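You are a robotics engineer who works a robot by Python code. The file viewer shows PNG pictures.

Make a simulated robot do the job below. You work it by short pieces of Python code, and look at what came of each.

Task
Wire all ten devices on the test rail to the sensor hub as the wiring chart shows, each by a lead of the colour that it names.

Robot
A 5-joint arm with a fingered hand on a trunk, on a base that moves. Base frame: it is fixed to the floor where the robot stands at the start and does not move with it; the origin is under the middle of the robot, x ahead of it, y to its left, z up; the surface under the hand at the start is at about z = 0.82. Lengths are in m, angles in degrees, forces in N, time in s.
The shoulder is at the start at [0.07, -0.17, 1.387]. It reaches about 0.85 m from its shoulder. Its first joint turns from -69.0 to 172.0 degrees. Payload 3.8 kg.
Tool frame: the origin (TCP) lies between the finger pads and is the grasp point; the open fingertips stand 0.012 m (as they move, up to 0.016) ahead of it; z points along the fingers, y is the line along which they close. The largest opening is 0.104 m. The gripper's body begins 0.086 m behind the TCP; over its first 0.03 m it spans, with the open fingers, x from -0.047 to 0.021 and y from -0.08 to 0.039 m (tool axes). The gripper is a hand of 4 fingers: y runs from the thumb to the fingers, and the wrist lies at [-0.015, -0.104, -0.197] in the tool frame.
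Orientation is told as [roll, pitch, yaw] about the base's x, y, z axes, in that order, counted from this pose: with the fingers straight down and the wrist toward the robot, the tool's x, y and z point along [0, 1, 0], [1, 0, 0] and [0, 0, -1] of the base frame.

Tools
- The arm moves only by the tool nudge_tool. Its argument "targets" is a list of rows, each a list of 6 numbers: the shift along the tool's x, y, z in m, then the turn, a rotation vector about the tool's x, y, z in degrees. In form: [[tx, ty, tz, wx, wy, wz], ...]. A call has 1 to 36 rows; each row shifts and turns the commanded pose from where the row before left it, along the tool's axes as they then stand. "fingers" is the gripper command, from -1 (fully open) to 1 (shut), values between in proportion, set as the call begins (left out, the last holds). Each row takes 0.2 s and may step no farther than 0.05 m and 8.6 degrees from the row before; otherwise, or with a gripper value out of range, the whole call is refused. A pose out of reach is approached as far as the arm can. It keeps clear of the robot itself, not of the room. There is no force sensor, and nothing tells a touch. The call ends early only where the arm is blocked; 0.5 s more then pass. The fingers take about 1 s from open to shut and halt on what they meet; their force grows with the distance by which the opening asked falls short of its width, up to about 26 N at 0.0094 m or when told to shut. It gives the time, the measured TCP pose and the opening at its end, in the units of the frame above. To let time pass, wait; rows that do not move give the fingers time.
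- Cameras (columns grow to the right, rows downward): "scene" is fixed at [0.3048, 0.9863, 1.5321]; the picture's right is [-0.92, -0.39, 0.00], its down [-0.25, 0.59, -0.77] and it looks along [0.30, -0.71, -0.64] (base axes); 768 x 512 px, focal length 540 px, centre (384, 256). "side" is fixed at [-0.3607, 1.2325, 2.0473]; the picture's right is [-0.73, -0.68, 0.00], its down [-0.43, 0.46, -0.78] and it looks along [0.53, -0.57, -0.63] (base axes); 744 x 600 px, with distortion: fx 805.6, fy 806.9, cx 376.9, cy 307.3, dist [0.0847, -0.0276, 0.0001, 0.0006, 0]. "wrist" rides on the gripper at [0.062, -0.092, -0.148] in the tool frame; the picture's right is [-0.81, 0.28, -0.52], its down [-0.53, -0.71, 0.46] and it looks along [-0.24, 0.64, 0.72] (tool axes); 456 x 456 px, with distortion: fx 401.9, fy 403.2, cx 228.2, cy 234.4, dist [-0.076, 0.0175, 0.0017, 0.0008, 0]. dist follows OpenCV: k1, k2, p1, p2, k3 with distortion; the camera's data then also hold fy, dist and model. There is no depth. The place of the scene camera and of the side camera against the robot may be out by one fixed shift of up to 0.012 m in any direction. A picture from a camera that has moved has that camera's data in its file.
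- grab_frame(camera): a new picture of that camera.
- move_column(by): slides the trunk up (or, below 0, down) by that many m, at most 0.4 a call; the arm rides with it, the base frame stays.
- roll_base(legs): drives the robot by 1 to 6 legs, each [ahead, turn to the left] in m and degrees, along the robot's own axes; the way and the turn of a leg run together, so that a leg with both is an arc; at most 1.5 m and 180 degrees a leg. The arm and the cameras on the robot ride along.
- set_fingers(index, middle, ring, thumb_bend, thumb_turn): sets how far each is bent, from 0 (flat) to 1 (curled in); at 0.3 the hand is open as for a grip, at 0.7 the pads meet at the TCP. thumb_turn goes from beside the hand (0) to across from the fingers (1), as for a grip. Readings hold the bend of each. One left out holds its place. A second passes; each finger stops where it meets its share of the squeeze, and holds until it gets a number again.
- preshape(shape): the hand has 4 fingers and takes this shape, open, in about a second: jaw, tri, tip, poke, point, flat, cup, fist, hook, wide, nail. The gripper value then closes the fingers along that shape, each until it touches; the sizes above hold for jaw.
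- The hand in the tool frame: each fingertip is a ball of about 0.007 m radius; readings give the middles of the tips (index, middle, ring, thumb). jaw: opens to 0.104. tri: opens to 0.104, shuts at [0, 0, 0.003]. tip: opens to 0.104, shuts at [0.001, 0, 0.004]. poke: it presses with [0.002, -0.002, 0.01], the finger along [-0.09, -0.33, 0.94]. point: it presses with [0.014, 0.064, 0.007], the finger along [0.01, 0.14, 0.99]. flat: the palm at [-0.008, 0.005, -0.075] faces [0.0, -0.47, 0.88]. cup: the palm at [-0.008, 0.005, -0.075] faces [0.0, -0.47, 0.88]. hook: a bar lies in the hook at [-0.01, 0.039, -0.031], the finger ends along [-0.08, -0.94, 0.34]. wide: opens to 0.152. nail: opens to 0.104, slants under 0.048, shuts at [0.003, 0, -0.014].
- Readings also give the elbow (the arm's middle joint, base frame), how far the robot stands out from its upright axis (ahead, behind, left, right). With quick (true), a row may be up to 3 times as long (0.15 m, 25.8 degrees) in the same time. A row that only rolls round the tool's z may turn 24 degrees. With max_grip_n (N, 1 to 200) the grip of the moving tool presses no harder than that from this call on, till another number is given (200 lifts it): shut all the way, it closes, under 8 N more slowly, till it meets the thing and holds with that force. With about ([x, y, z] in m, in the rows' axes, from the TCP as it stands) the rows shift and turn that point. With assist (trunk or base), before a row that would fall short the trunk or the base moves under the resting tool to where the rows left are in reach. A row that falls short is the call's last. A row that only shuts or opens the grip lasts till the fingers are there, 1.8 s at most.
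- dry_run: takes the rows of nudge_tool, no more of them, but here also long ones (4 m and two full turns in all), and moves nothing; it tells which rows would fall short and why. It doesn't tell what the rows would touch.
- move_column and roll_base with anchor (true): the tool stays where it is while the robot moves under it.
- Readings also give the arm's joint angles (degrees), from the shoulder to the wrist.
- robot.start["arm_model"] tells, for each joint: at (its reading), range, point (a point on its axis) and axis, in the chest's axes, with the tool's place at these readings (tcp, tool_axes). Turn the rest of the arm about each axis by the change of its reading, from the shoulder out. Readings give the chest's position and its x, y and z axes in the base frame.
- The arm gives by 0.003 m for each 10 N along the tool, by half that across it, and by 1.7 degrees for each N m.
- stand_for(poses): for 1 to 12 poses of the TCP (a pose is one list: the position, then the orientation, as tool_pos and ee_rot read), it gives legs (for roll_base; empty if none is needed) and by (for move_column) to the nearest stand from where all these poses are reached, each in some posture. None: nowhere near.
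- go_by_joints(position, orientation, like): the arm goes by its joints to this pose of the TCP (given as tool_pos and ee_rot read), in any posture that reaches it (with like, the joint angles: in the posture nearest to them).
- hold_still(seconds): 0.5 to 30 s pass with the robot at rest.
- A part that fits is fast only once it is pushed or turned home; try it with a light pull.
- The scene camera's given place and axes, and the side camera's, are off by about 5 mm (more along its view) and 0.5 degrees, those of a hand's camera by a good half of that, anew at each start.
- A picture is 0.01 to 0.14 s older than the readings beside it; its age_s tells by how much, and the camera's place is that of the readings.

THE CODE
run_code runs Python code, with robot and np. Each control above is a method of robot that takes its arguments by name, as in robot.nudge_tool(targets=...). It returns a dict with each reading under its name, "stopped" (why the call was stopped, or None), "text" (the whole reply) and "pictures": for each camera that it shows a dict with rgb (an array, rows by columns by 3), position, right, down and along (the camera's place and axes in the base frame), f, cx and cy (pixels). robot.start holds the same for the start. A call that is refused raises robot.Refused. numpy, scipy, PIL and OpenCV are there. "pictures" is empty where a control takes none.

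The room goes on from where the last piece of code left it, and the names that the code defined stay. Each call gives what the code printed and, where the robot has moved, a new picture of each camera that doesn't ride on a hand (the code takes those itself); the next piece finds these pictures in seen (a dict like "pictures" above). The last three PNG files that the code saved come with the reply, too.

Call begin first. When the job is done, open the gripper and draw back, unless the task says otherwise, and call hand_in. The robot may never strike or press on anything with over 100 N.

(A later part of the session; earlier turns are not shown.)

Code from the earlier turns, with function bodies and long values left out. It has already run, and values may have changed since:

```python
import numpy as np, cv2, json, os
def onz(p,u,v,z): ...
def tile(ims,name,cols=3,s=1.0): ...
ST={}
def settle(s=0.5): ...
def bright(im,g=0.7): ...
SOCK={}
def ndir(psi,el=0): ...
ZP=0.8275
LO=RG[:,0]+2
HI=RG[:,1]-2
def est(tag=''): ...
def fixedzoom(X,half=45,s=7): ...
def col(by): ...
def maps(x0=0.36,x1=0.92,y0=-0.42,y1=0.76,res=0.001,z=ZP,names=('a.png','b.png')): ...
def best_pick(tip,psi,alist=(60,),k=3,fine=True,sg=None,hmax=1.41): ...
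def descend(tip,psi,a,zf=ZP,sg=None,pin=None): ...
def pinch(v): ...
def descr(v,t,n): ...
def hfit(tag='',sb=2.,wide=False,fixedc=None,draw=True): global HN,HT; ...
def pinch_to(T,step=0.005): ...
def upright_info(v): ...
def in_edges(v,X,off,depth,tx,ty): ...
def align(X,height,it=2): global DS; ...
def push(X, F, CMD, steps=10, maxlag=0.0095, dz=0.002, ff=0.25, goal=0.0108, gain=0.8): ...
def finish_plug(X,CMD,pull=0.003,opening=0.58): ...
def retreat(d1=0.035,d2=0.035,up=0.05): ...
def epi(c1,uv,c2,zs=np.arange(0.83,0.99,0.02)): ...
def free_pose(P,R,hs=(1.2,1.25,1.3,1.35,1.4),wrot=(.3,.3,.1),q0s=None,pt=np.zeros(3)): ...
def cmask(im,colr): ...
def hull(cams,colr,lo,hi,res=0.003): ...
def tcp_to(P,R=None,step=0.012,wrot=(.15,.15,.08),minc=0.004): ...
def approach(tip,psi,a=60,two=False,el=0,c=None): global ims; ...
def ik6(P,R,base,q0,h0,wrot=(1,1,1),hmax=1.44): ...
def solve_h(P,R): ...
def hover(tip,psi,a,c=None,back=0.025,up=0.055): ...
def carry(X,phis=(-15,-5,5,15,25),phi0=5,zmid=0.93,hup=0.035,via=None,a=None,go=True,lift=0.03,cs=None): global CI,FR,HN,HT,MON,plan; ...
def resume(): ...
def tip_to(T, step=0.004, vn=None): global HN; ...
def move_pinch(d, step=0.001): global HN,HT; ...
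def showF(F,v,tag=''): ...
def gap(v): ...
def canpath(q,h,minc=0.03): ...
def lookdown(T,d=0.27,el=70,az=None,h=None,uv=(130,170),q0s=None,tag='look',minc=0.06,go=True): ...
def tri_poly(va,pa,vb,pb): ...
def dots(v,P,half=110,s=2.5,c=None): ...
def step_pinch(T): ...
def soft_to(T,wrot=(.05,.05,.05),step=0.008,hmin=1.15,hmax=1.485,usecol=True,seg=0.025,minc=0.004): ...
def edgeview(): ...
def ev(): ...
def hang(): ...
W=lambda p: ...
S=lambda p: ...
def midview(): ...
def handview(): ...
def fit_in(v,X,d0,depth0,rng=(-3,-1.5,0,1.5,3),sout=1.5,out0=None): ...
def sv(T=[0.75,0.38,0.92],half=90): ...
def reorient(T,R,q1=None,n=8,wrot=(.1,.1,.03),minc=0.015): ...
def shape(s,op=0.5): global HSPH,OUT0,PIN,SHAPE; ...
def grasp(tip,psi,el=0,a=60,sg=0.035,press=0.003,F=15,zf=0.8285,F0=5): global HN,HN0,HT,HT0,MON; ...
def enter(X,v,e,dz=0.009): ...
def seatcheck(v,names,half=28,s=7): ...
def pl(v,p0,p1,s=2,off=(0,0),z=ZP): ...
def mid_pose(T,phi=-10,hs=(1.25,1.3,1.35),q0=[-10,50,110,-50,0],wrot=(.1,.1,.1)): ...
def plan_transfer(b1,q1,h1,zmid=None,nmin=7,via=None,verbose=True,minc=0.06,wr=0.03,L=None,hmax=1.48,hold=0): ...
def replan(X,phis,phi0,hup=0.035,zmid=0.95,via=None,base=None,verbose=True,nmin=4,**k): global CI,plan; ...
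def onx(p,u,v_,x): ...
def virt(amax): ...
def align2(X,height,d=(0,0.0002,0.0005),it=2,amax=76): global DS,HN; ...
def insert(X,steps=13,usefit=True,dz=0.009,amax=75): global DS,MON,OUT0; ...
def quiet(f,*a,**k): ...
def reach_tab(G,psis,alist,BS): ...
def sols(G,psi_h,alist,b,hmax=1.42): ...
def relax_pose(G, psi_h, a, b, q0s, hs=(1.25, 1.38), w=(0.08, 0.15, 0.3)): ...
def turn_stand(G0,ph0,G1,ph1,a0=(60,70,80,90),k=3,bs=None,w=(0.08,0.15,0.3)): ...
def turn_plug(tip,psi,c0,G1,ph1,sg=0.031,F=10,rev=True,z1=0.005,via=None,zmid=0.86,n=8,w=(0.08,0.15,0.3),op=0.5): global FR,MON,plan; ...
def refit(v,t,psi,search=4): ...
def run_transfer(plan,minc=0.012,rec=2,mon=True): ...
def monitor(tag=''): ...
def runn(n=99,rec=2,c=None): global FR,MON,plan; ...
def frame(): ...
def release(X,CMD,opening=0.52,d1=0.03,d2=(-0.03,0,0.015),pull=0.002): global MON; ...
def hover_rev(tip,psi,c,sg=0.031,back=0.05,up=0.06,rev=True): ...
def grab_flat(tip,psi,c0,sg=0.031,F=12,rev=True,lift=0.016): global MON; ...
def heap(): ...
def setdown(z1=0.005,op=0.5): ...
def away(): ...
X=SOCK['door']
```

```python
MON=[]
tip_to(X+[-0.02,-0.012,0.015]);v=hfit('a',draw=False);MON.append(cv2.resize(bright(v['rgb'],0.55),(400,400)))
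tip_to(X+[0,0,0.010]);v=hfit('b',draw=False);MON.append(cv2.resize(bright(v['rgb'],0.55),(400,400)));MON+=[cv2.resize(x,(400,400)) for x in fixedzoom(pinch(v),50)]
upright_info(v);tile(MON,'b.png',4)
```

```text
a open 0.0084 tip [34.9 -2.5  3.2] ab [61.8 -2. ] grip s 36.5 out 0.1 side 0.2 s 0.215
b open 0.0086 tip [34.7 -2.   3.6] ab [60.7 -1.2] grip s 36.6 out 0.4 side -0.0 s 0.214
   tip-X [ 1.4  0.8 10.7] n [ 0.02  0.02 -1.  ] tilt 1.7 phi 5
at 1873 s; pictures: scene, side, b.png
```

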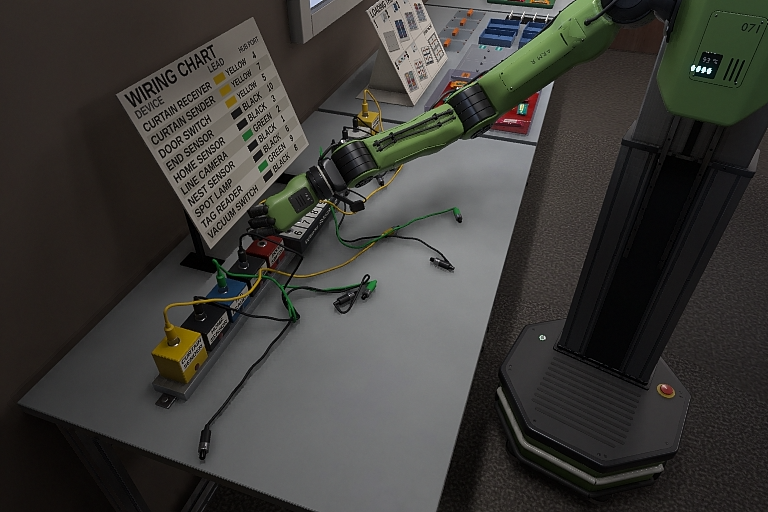

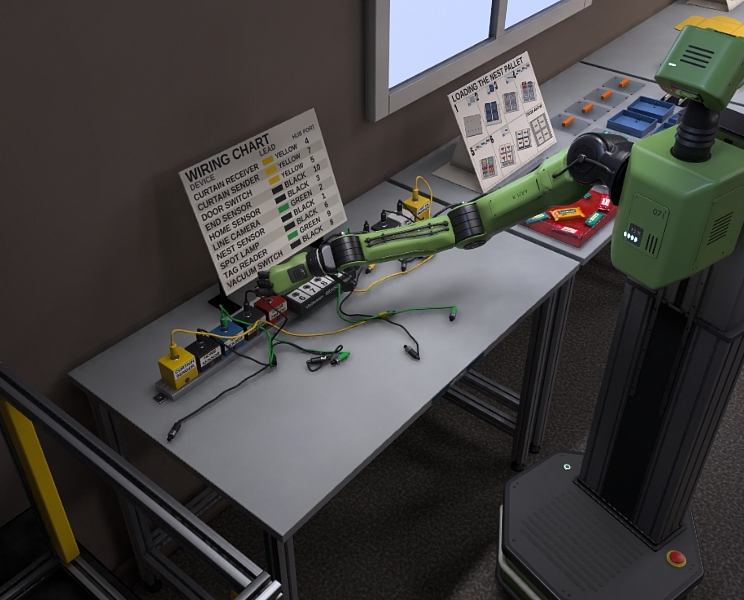

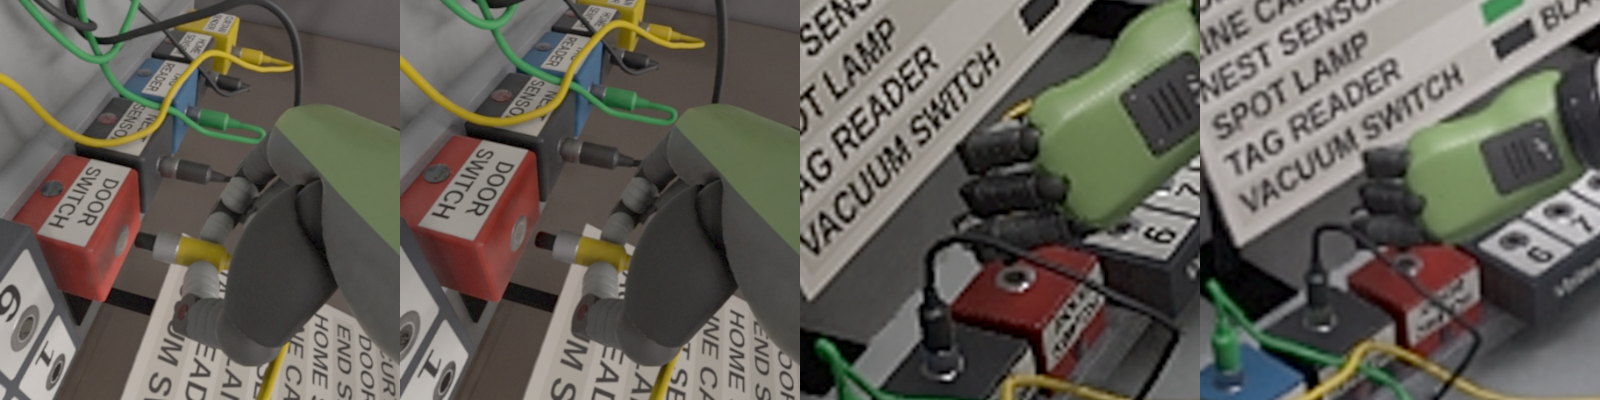

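```python
F,CMD=insert(X)
```

```text
above open 0.0086 tip [34.7 -2.   3.6] ab [60.3 -1.1] grip s 36.6 out 0.2 side -0.1 s 0.219
near open 0.0087 tip [35.2 -2.5  2.7] ab [61.4 -1.1] grip s 36.6 out -0.4 side 0.3 s 0.207
sock [ 0.6 -0.1  2.6] 0.15 elev 19 False
align open 0.0087 tip [35.2 -2.6  2.5] ab [61.5 -1.2] grip s 36.6 out -0.6 side 0.2 s 0.206
   err [ 2.   1.7 -0.7] n [-0.024  0.001 -1.   ]
align open 0.0087 tip [34.6 -2.1  3.4] ab [59.4 -0.2] grip s 36.5 out -0.8 side 0.1 s 0.209
   err [-1.8 -1.1 -0.5] n [ 0.033  0.02  -0.999]
align open 0.0087 tip [34.6 -2.   3.4] ab [59.5 -0.1] grip s 36.5 out -0.7 side 0.1 s 0.210
   err [ 0.1 -0.6  0.2] n [-0.001 -0.001 -1.   ]
in depth 2.6 [-0.2  0.7] s 37.3 sc 0.18 lag 0.9
push 0 depth 3.5 tilt [1.6 0.9] grip s 37.3 lag [ 1.1 -0.4  2.8] open 0.0084 sc 0.18 
push 1 depth 4.7 tilt [-2.  -0.7] grip s 37.0 lag [0.3 0.1 2.7] open 0.0084 sc 0.18 
push 2 depth 5.3 tilt [-0.7 -0.2] grip s 37.1 lag [0.  0.5 4.2] open 0.0085 sc 0.18 
push 3 depth 6.2 tilt [-2.6 -0.5] grip s 36.3 lag [-1.4  0.5  4.5] open 0.0085 sc 0.18 
push 4 depth 6.4 tilt [ 0.  -0.4] grip s 36.0 lag [-0.5  1.3  6.1] open 0.0086 sc 0.18 
push 5 depth 7.6 tilt [-0.   0.5] grip s 36.8 lag [-2.   2.   7.5] open 0.0086 sc 0.17 
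push 6 depth 11.3 tilt [ 0.5 -1.9] grip s 35.9 lag [-1.6  2.1  5.6] open 0.0087 sc 0.17 
push 7 depth 11.4 tilt [-0.4 -1. ] grip s 35.4 lag [-1.8  2.1  7. ] open 0.0087 sc 0.17
at 1891 s; pictures: scene, side, a.png
```

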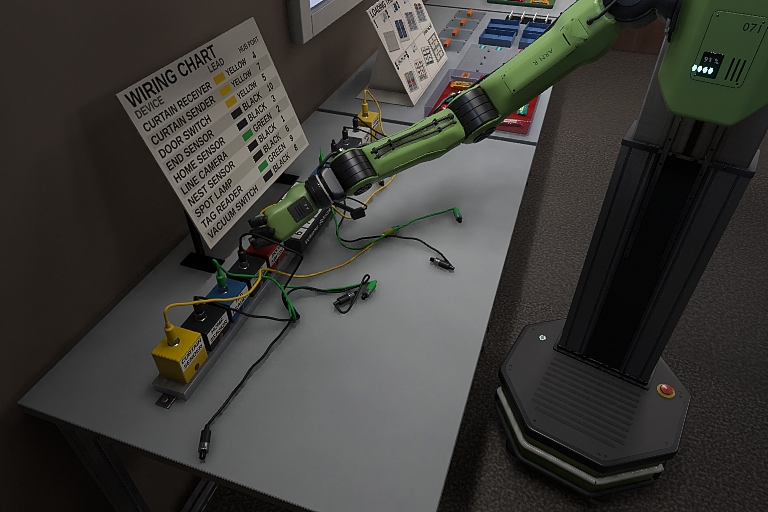

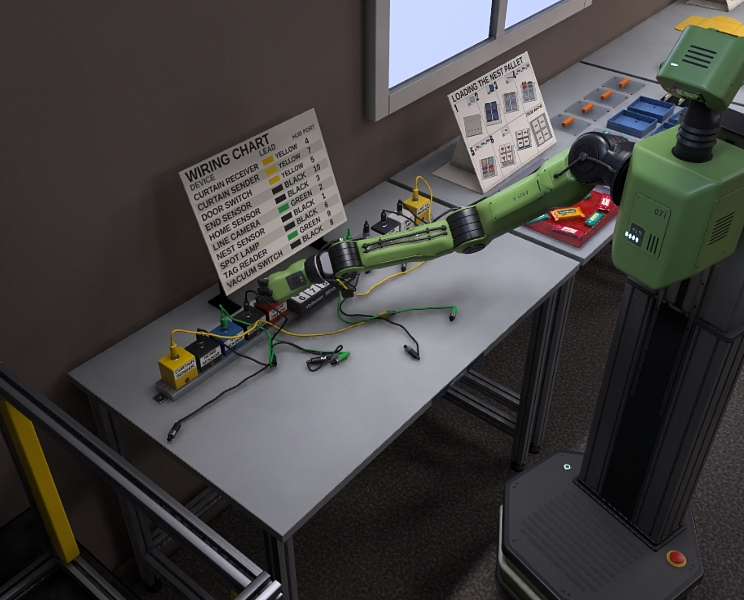

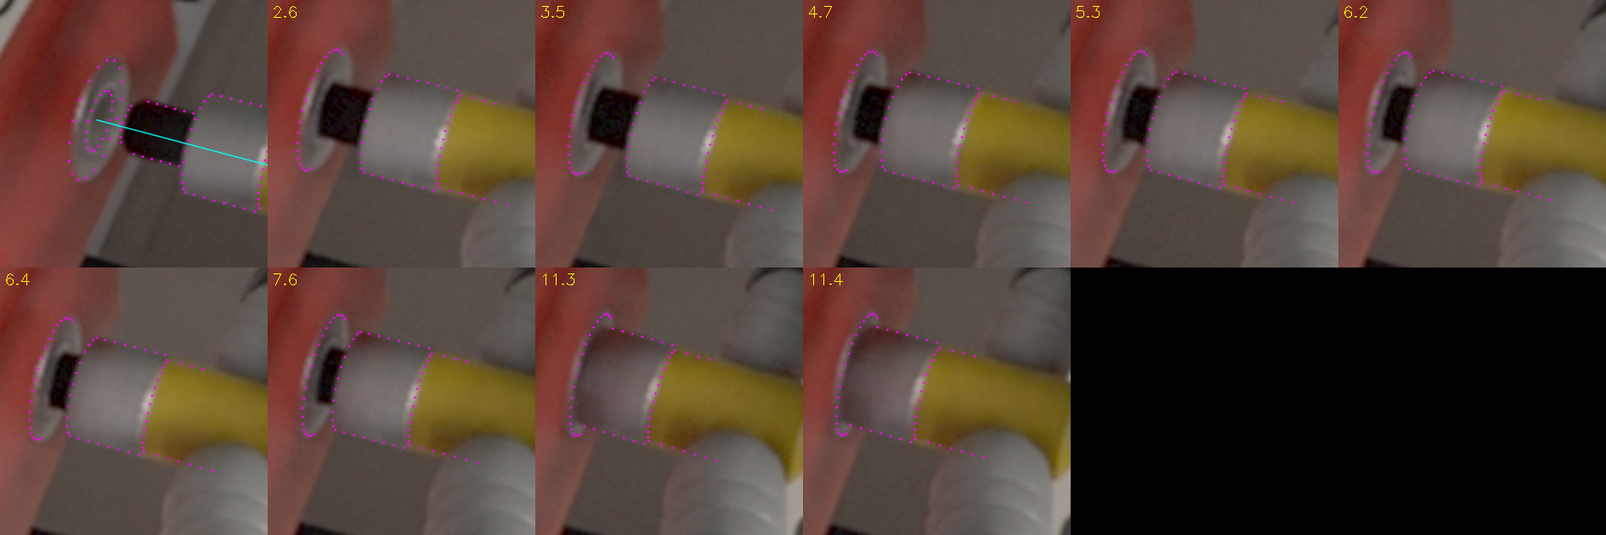

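```python
v=release(X,CMD,opening=0.52)
```

```text
pull: depth 11.3 -> 9.5 lag [ 0.5 -0.4  0.8]
released depth 12.2 [7.6 2.8] 0.0254
at 1901 s; pictures: scene, side, b.png
```

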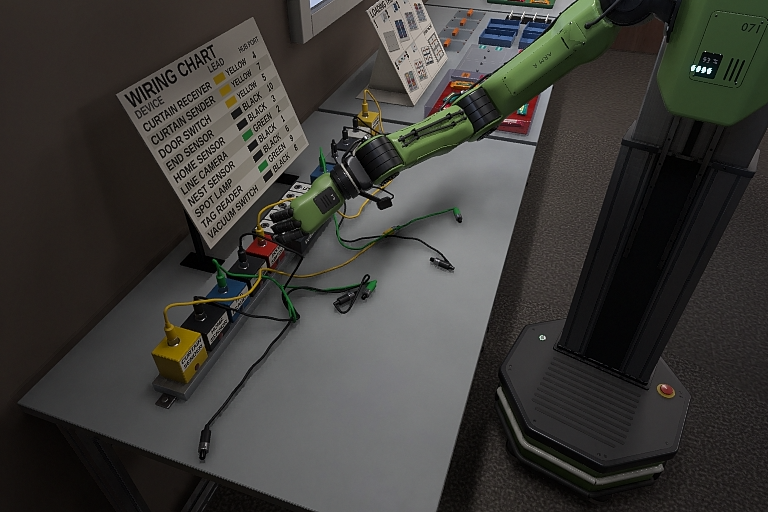

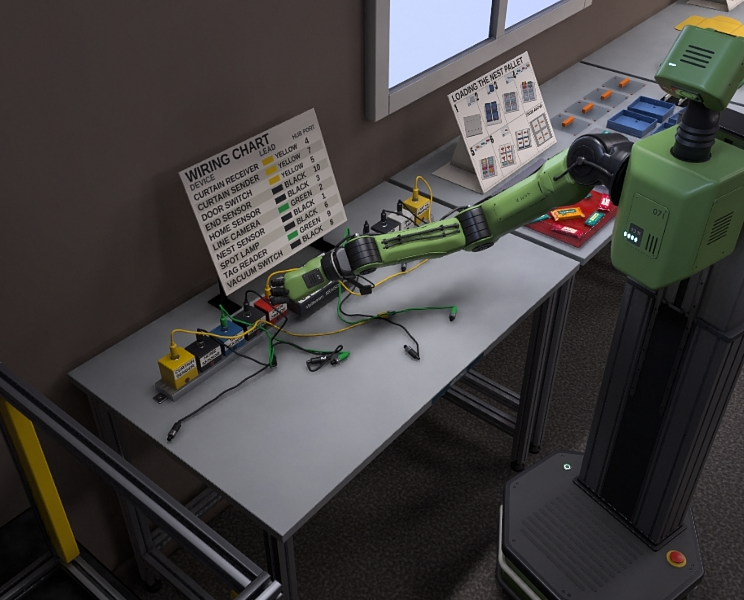

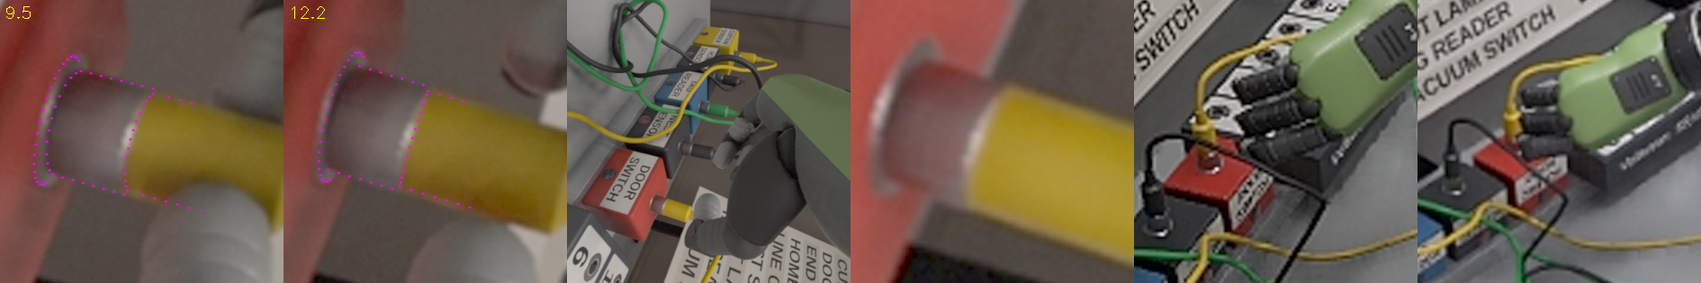

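```python
away();ims=[]
v=lookdown([0.74,-0.12,0.83],0.30,70)
tile([cv2.resize(ims[-1],(912,912),interpolation=cv2.INTER_CUBIC)],'c.png',1)
ms=maps()
```

```text
look cost 0.34 [-58.  59. 113. -53. -89.] 1.44
at 1912 s; pictures: scene, side, c.png, a.png, b.png
```

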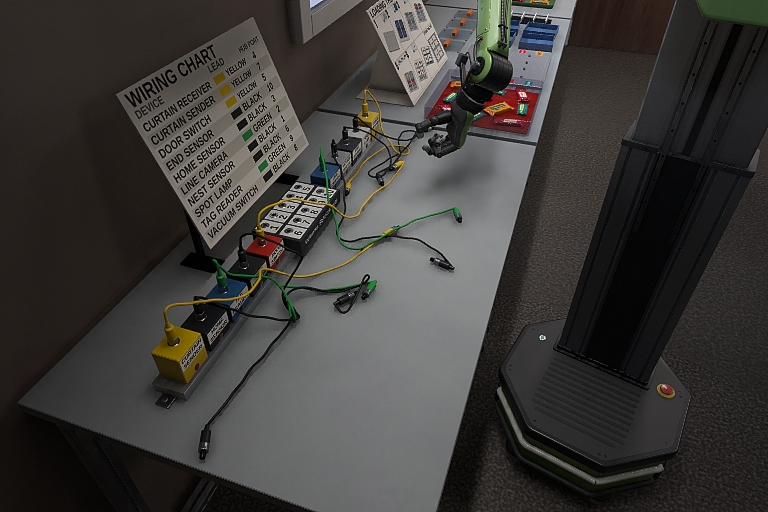

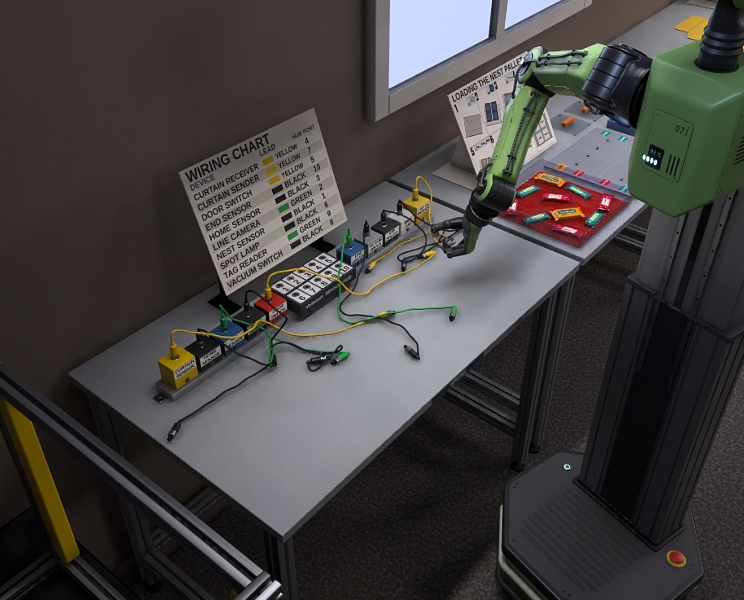

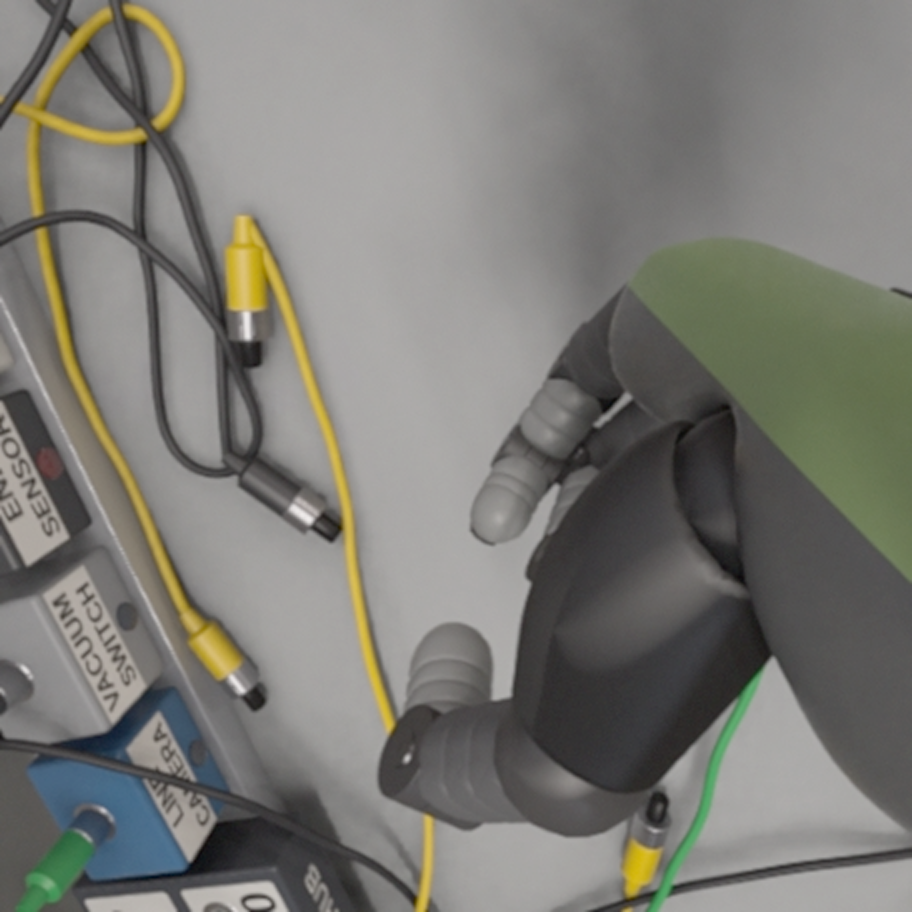

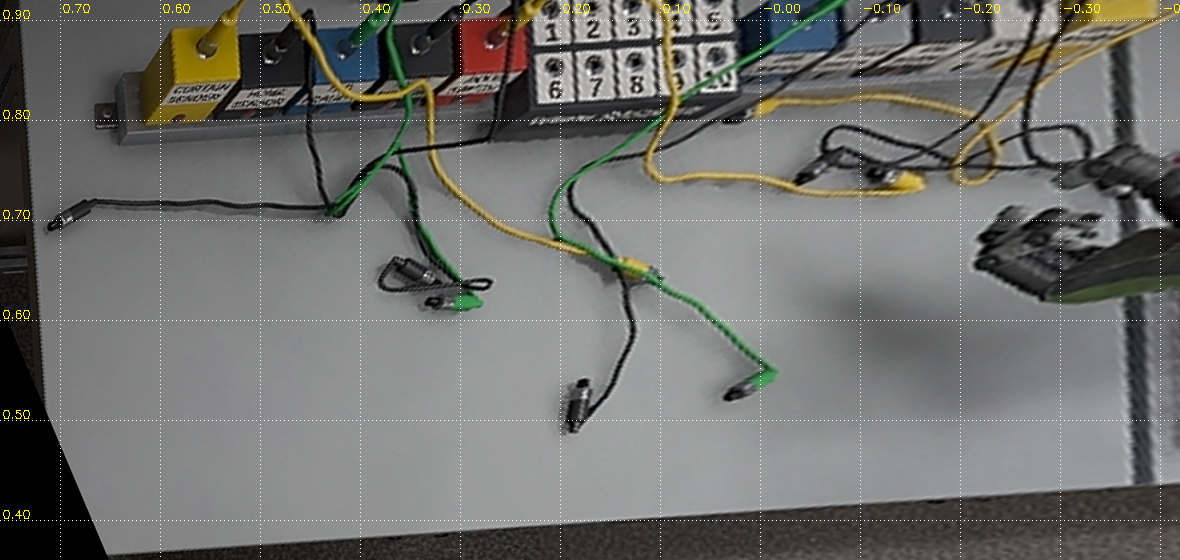

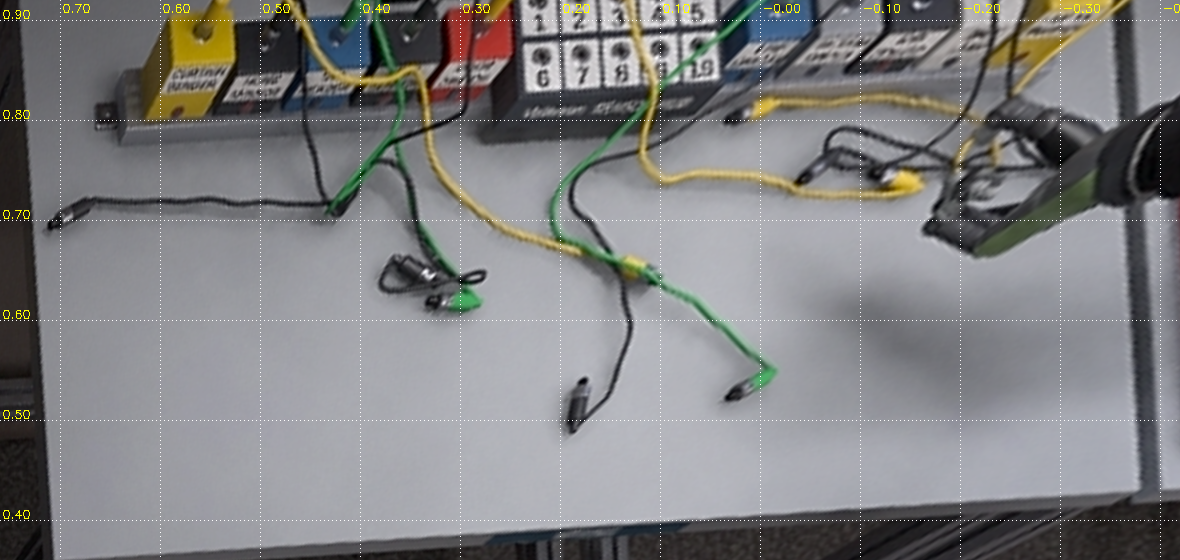

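```python
t,p_=pl(v,(250,366),(244,216));t,p_,s_=refit(v,t,p_);print('Y2b',t,p_,s_);Y2B=(t,p_)
t4,p4=pl(v,(337,533),(225,457));t4,p4,s_=refit(v,t4,p4);print('B4',t4,p4,s_)
t3,p3=pl(v,(260,706),(183,610));t3,p3,s_=refit(v,t3,p3);print('Y3',t3,p3,s_)
for nm_,uv in dict(y1=(275,280),y2=(300,360),y3=(330,440),y4=(350,540),y5=(385,710),b1=(215,290),b2=(228,420),b3=(143,260),b4=(165,430)).items(): print(nm_,np.round(onz(v,uv[0]/2,uv[1]/2,0.822),3))
cs=best_pick(t,p_,(60,),k=3)
```

```text
Y2b [ 0.7469 -0.1098  0.8275] 73.15882369170504 0.23330613148712676
B4 [ 0.7355 -0.038   0.8275] 129.61220902580777 0.2551810601298301
Y3 [0.7985 0.0334 0.8275] 109.23790471022409 0.2345236168636922
y1 [ 0.729 -0.137  0.822]
y2 [ 0.73  -0.107  0.822]
y3 [ 0.728 -0.075  0.822]
y4 [ 0.734 -0.033  0.822]
y5 [0.745 0.046 0.822]
b1 [ 0.753 -0.14   0.822]
b2 [ 0.767 -0.092  0.822]
b3 [ 0.778 -0.158  0.822]
b4 [ 0.795 -0.094  0.822]
{'tot': np.float64(0.882), 'score': np.float64(1.0), 'base': array([ 0.08, -0.3 , 70.  ]), 'h': np.float64(1.317), 'q': array([-23.963,  51.734,  88.344, -45.853, 127.23 ]), 'sl': np.float64(1.287), 'a': np.int64(60)}
{'tot': np.float64(0.875), 'score': np.float64(1.0), 'base': array([ 0.076, -0.395, 79.968]), 'h': np.float64(1.335), 'q': array([-18.018,  49.176,  78.388, -46.854, 128.922]), 'sl': np.float64(1.576), 'a': np.int64(60)}
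{'tot': np.float64(0.866), 'score': np.float64(1.0), 'base': array([ 0.08, -0.25, 60.  ]), 'h': np.float64(1.336), 'q': array([-15.004,  42.947,  84.783, -41.402, 109.488]), 'sl': np.float64(1.081), 'a': np.int64(60)}
at 1912 s; pictures: none, as the robot has not moved
```

```python
tip,psi,el=approach(Y2B[0],Y2B[1],60,c=cs[0])
```

```text
plug [ 0.748  -0.1096  0.8275] 73.56605533799437 0.23169176787367324
at 1927 s; pictures: scene, side, a.png
```

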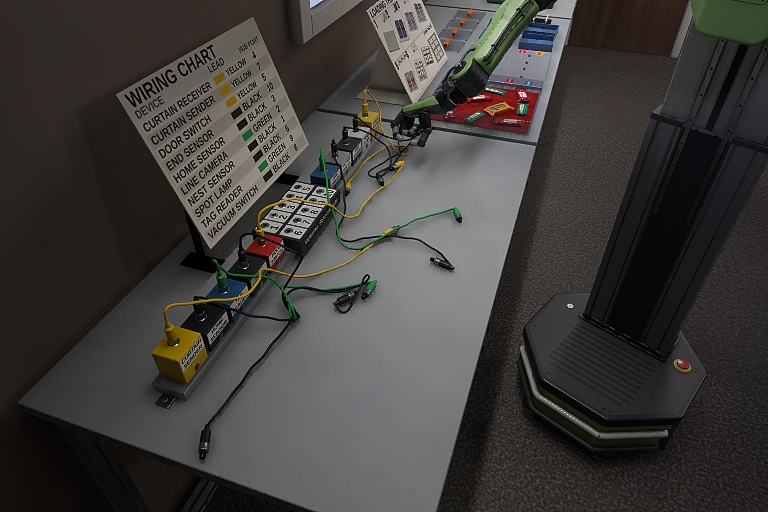

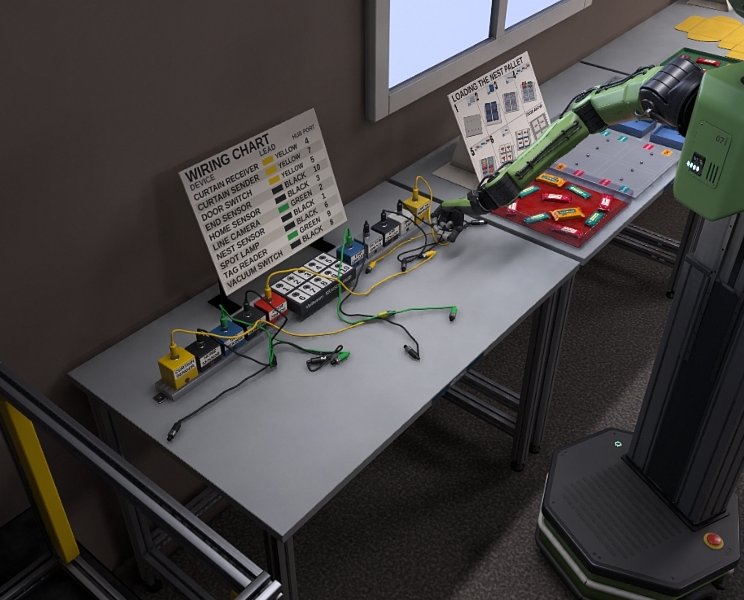

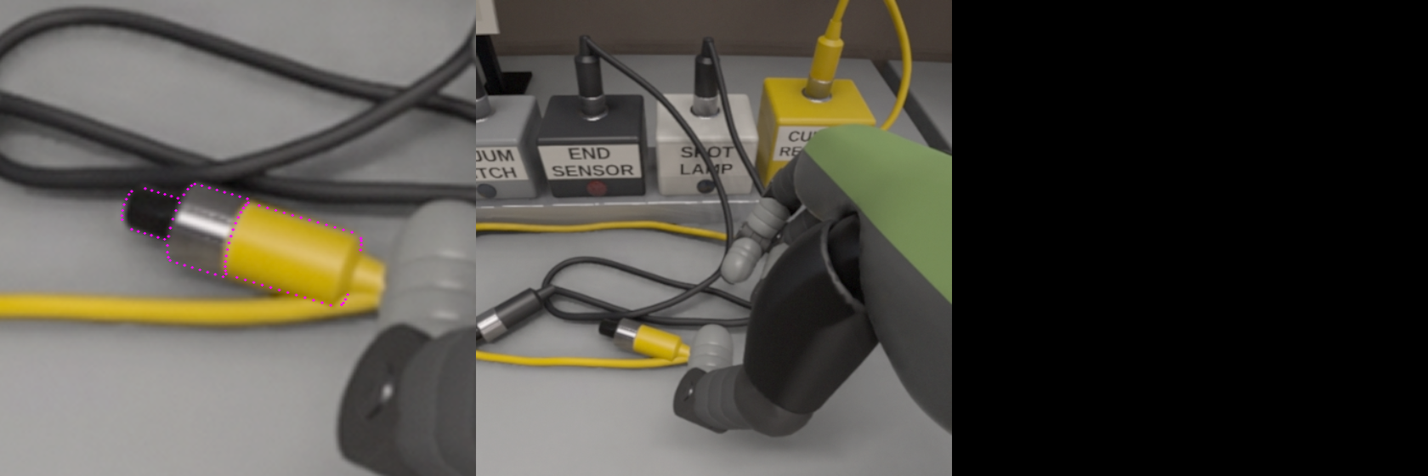

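```python
v=descend(tip,psi,60,zf=0.8295,sg=0.035)
tile([cv2.resize(dots(v,pinch(v)),(560,560)),cv2.resize(bright(v['rgb'],0.6),(560,560))]+[cv2.resize(x,(560,560)) for x in fixedzoom(pinch(v),40)][:1],'b.png',3,0.9)
```

```text
pre err [0.5057 0.7915 0.1095] [0.0773 0.1802 0.1101]
down [-1.4058 -0.3774  0.9064] [[0.0039, 0.0197, -0.0139], [-0.0085, -0.0044, -0.0467], [-0.0254, -0.0064, -0.0546], [0.0031, -0.0196, -0.0152]]
at 1931 s; pictures: scene, side, b.png
```

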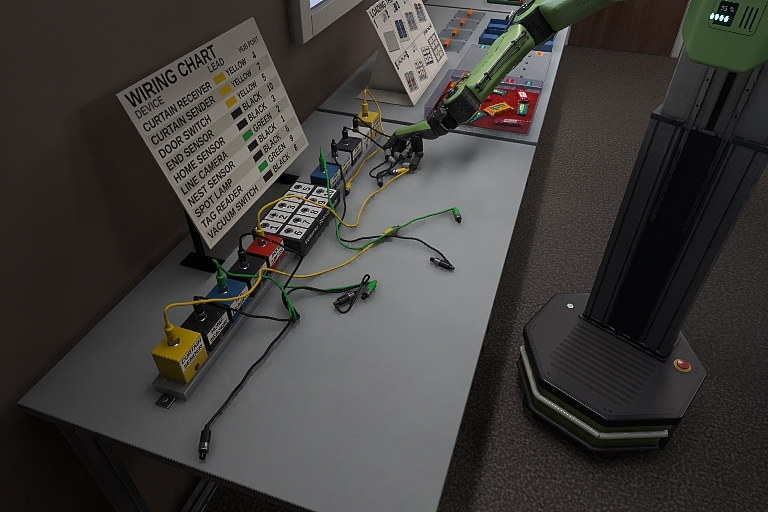

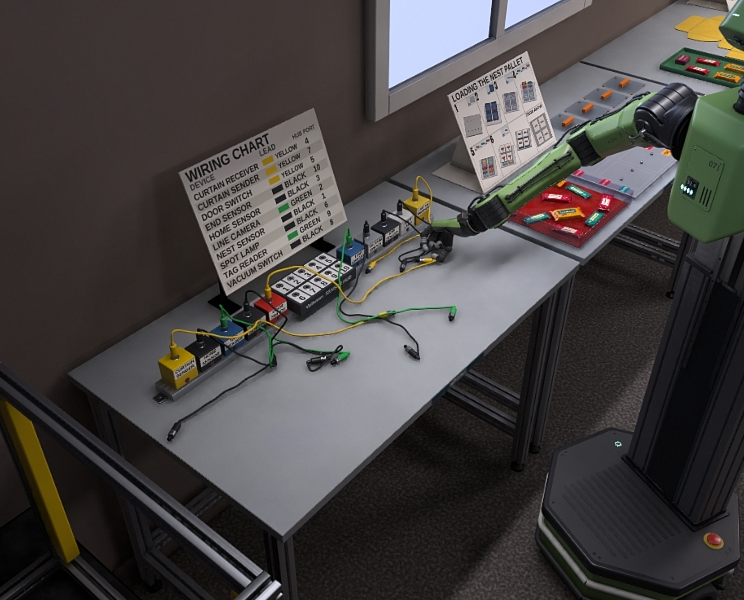

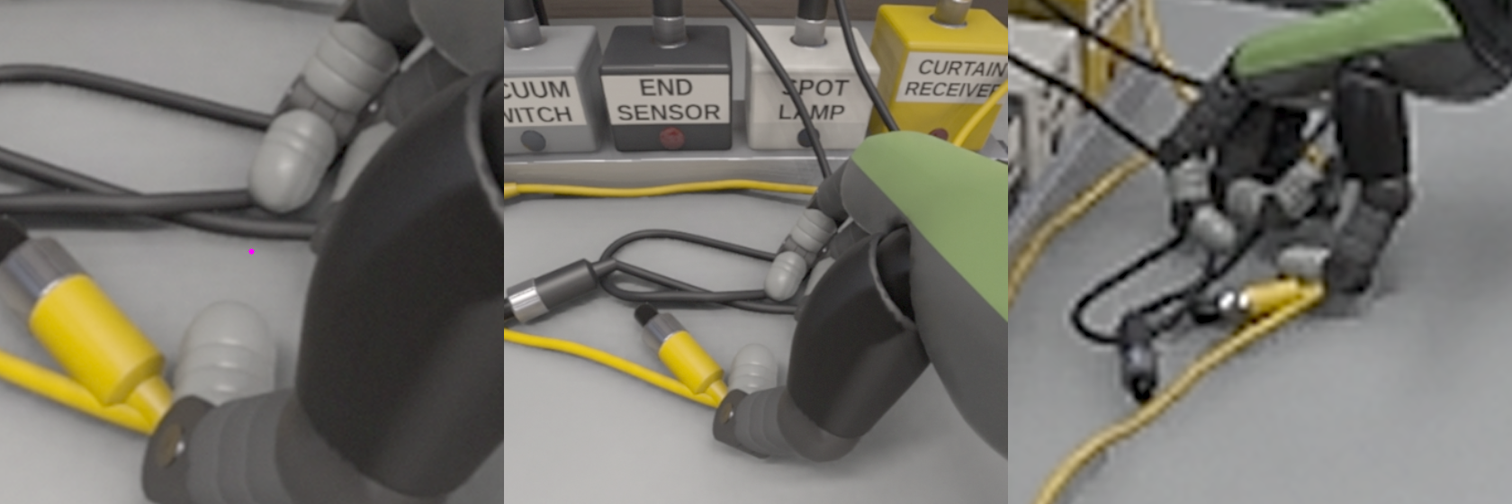

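```python
col(0.02);col(0.035);settle();v=est()
cv2.imwrite('a.png',cv2.cvtColor(cv2.resize(bright(v['rgb'],0.7),(912,912),interpolation=cv2.INTER_CUBIC),cv2.COLOR_RGB2BGR))
```

```text
at 1934 s; pictures: scene, side, a.png
```

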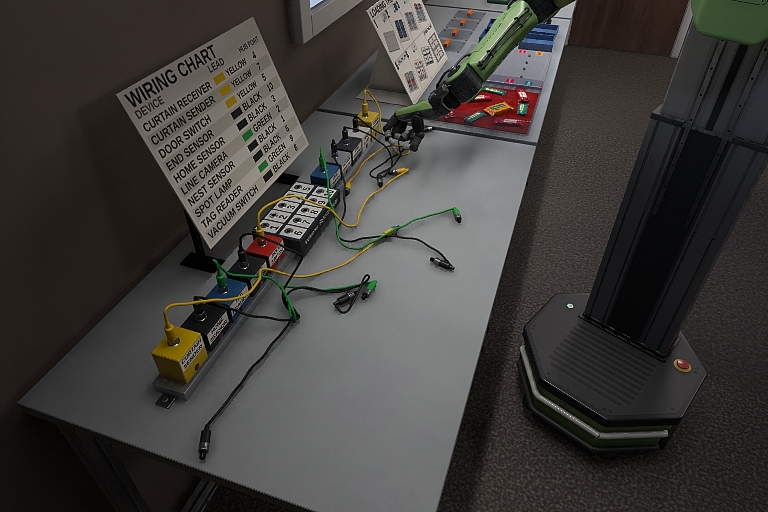

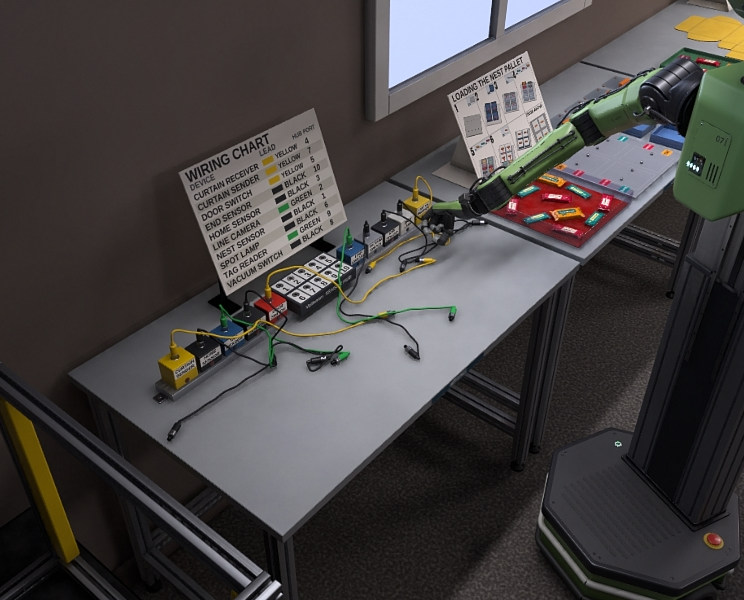

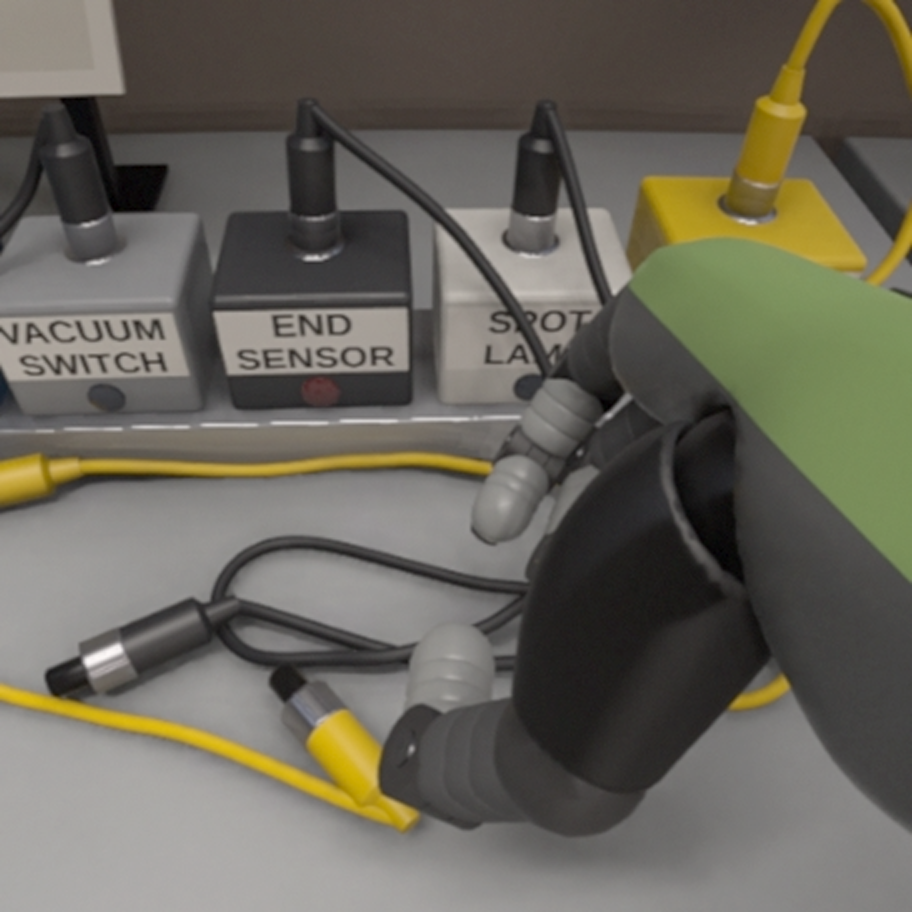

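```python
t,p_=pl(v,(278,672),(412,822));t,p_,s_=refit(v,t,p_);print('Y2b',t,p_,s_)
cs=best_pick(t,p_,(60,),k=3)
tip,psi,el=approach(t,p_,60,c=cs[0])
```

```text
Y2b [ 0.744  -0.0935  0.8275] 43.10717145381412 0.22038773269944006
{'tot': np.float64(0.961), 'score': np.float64(1.0), 'base': array([ 0.08, -0.3 , 80.  ]), 'h': np.float64(1.329), 'q': array([-21.05 ,  47.506,  87.592, -75.519, 151.482]), 'sl': np.float64(2.649), 'a': np.int64(60)}
{'tot': np.float64(0.96), 'score': np.float64(1.0), 'base': array([ 0.081, -0.3  , 80.197]), 'h': np.float64(1.33), 'q': array([-21.426,  47.522,  87.665, -75.474, 151.893]), 'sl': np.float64(2.616), 'a': np.int64(60)}
{'tot': np.float64(0.935), 'score': np.float64(1.0), 'base': array([ 0.064, -0.347, 80.197]), 'h': np.float64(1.31), 'q': array([-11.791,  46.415,  83.801, -78.195, 144.768]), 'sl': np.float64(2.521), 'a': np.int64(60)}
plug [ 0.7444 -0.0939  0.8275] 42.484516043873626 0.21917220096036202
at 1947 s; pictures: scene, side, a.png
```

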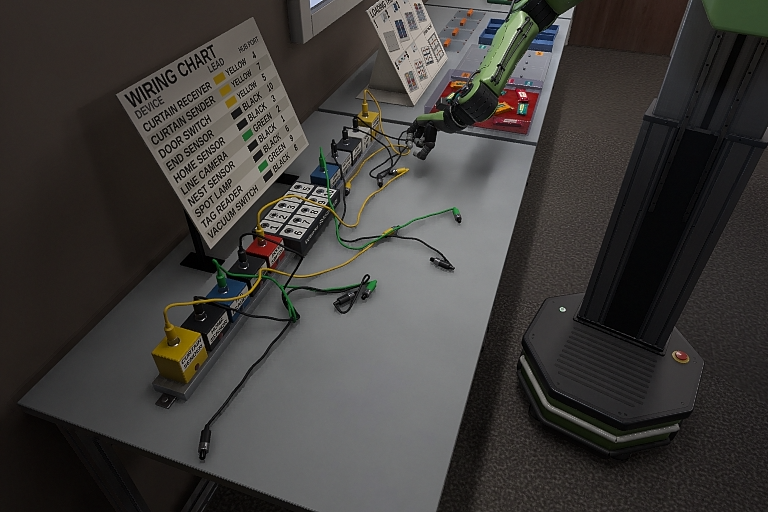

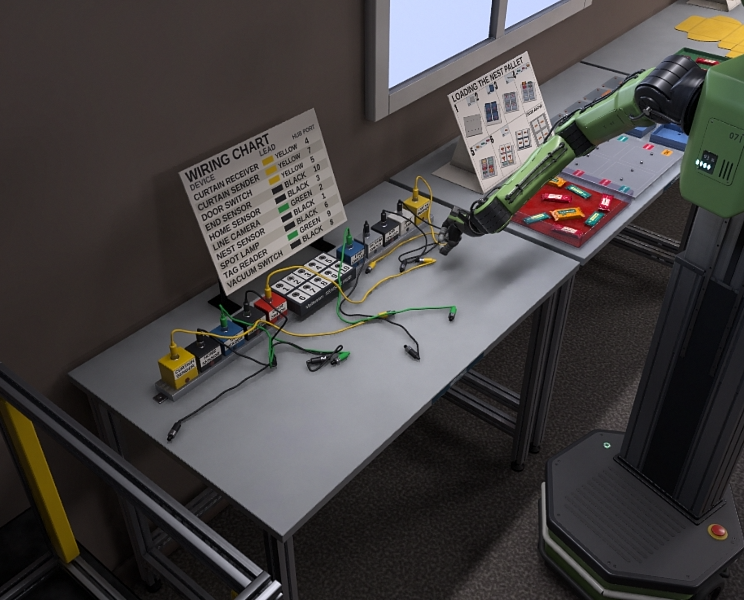

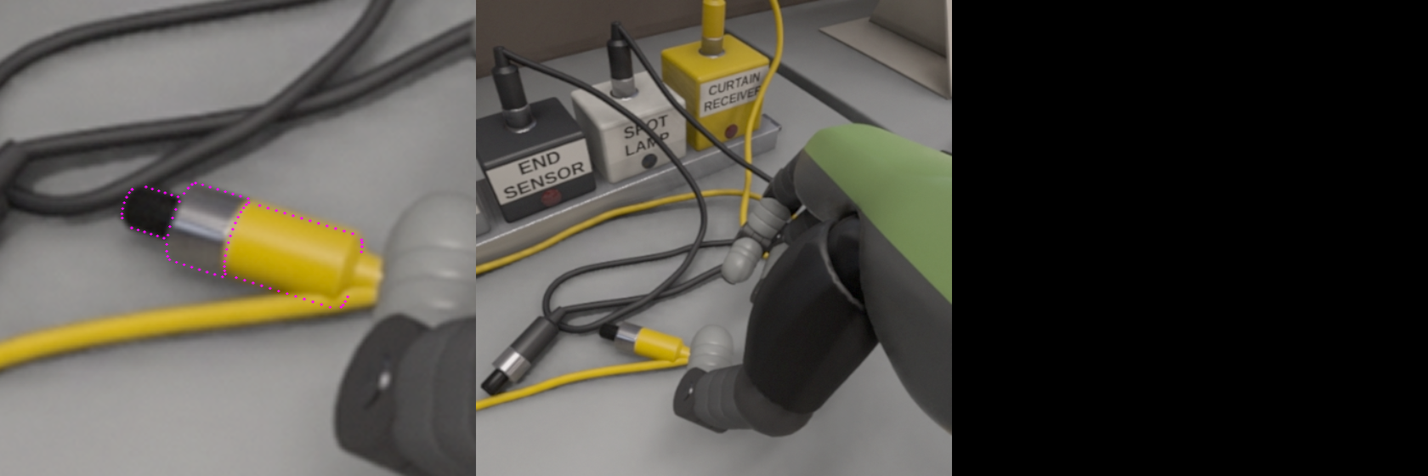

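```python
v=grasp(tip,psi,el,press=0.002)
```

```text
pre err [ 0.8193  0.3404 -0.5542] [ 0.0894  0.0879 -0.0274]
down [-0.4436 -0.6703 -0.4322] [[0.002, 0.0196, -0.0137], [-0.0093, -0.0034, -0.047], [-0.0254, -0.0064, -0.0546], [0.0031, -0.0196, -0.0152]]
pressed z [np.float64(0.8286), np.float64(0.8291)]
shut open 0.0146 tip [35.9  4.7  2.1] ab [60.9  5.6] grip s 36.9 out -1.0 side 0.9 s 0.231
lift open 0.0135 tip [36.   3.1  1.3] ab [60.1  3.8] grip s 36.8 out -3.1 side 0.4 s 0.241
firm open 0.0136 tip [37.3  3.2 -1.5] ab [63.4  4.6] grip s 36.8 out -2.9 side 0.3 s 0.256
at 1958 s; pictures: scene, side, b.png
```

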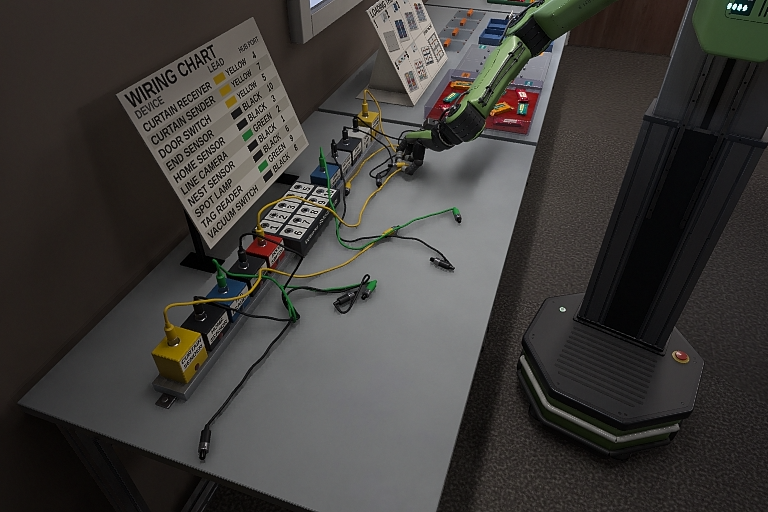

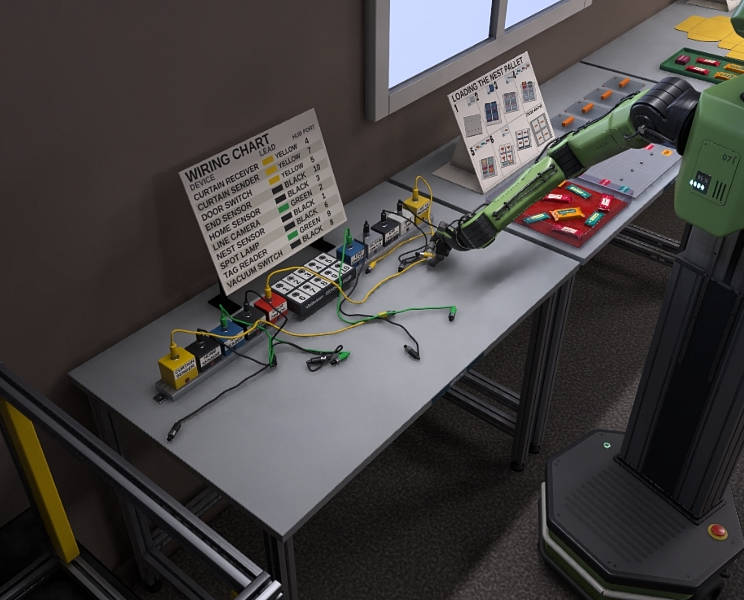

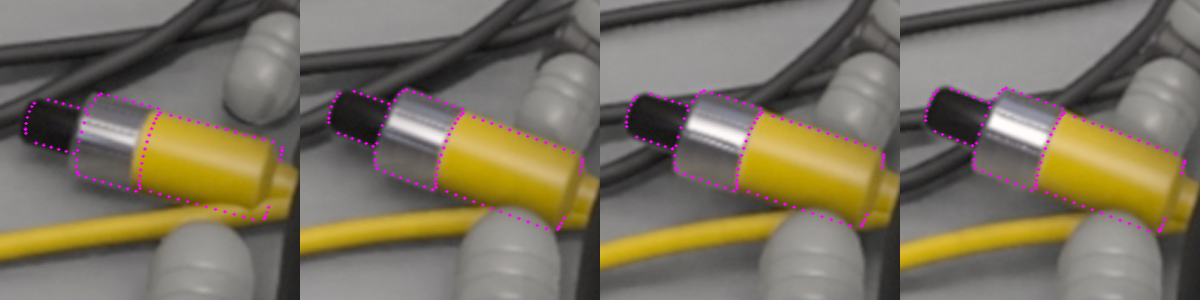

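```python
print(LO,HI)
for G1,ph in [((0.62,-0.08),10),((0.62,-0.08),-5),((0.64,-0.07),130),((0.64,-0.07),150)]:
    en=relax_pose(np.r_[G1,0.8285],ph,62,ST['base'],[ST['q']],hs=(ST['h'],));print(G1,ph,np.round(en['q']),round(en['h'],2),np.round(en['er']))
    cs=best_pick(np.r_[G1,ZP]+0.035*ndir(ph),ph,(60,),k=1)
```

```text
[ -64.    3.   16. -113. -170.] [168. 145. 142. 113. 170.]
(0.62, -0.08) 10 [  -5.   33.   91. -109.  166.] 1.32 [5. 1. 0.]
{'tot': np.float64(0.512), 'score': np.float64(1.0), 'base': array([ 0.04,  0.1 , 40.  ]), 'h': np.float64(1.249), 'q': array([-21.698,  49.026, 111.604, -94.308, 147.568]), 'sl': np.float64(3.108), 'a': np.int64(60)}
(0.62, -0.08) -5 [  10.   28.   64. -109.  166.] 1.37 [-2.  8.  1.]
{'tot': np.float64(0.449), 'score': np.float64(1.0), 'base': array([ 0.  ,  0.15, 40.  ]), 'h': np.float64(1.291), 'q': array([-11.596,  45.064,  91.249, -91.33 , 150.036]), 'sl': np.float64(2.565), 'a': np.int64(60)}
(0.64, -0.07) 130 [-43.  64.  86.  -2. 112.] 1.32 [ 1.  0. -0.]
{'tot': np.float64(1.0), 'score': np.float64(1.0), 'base': array([ 0.082, -0.298, 80.008]), 'h': np.float64(1.324), 'q': array([-41.418,  61.646,  83.012,   1.698, 109.834]), 'sl': np.float64(-3.682), 'a': np.int64(60)}
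(0.64, -0.07) 150 [-48.  74.  81.  18. 107.] 1.28 [ 0.  0. -0.]
{'tot': np.float64(0.975), 'score': np.float64(1.0), 'base': array([ 0.073, -0.348, 80.008]), 'h': np.float64(1.241), 'q': array([-45.916,  81.156,  81.731,  18.108, 115.414]), 'sl': np.float64(-17.512), 'a': np.int64(60)}
at 1958 s; pictures: none, as the robot has not moved
```

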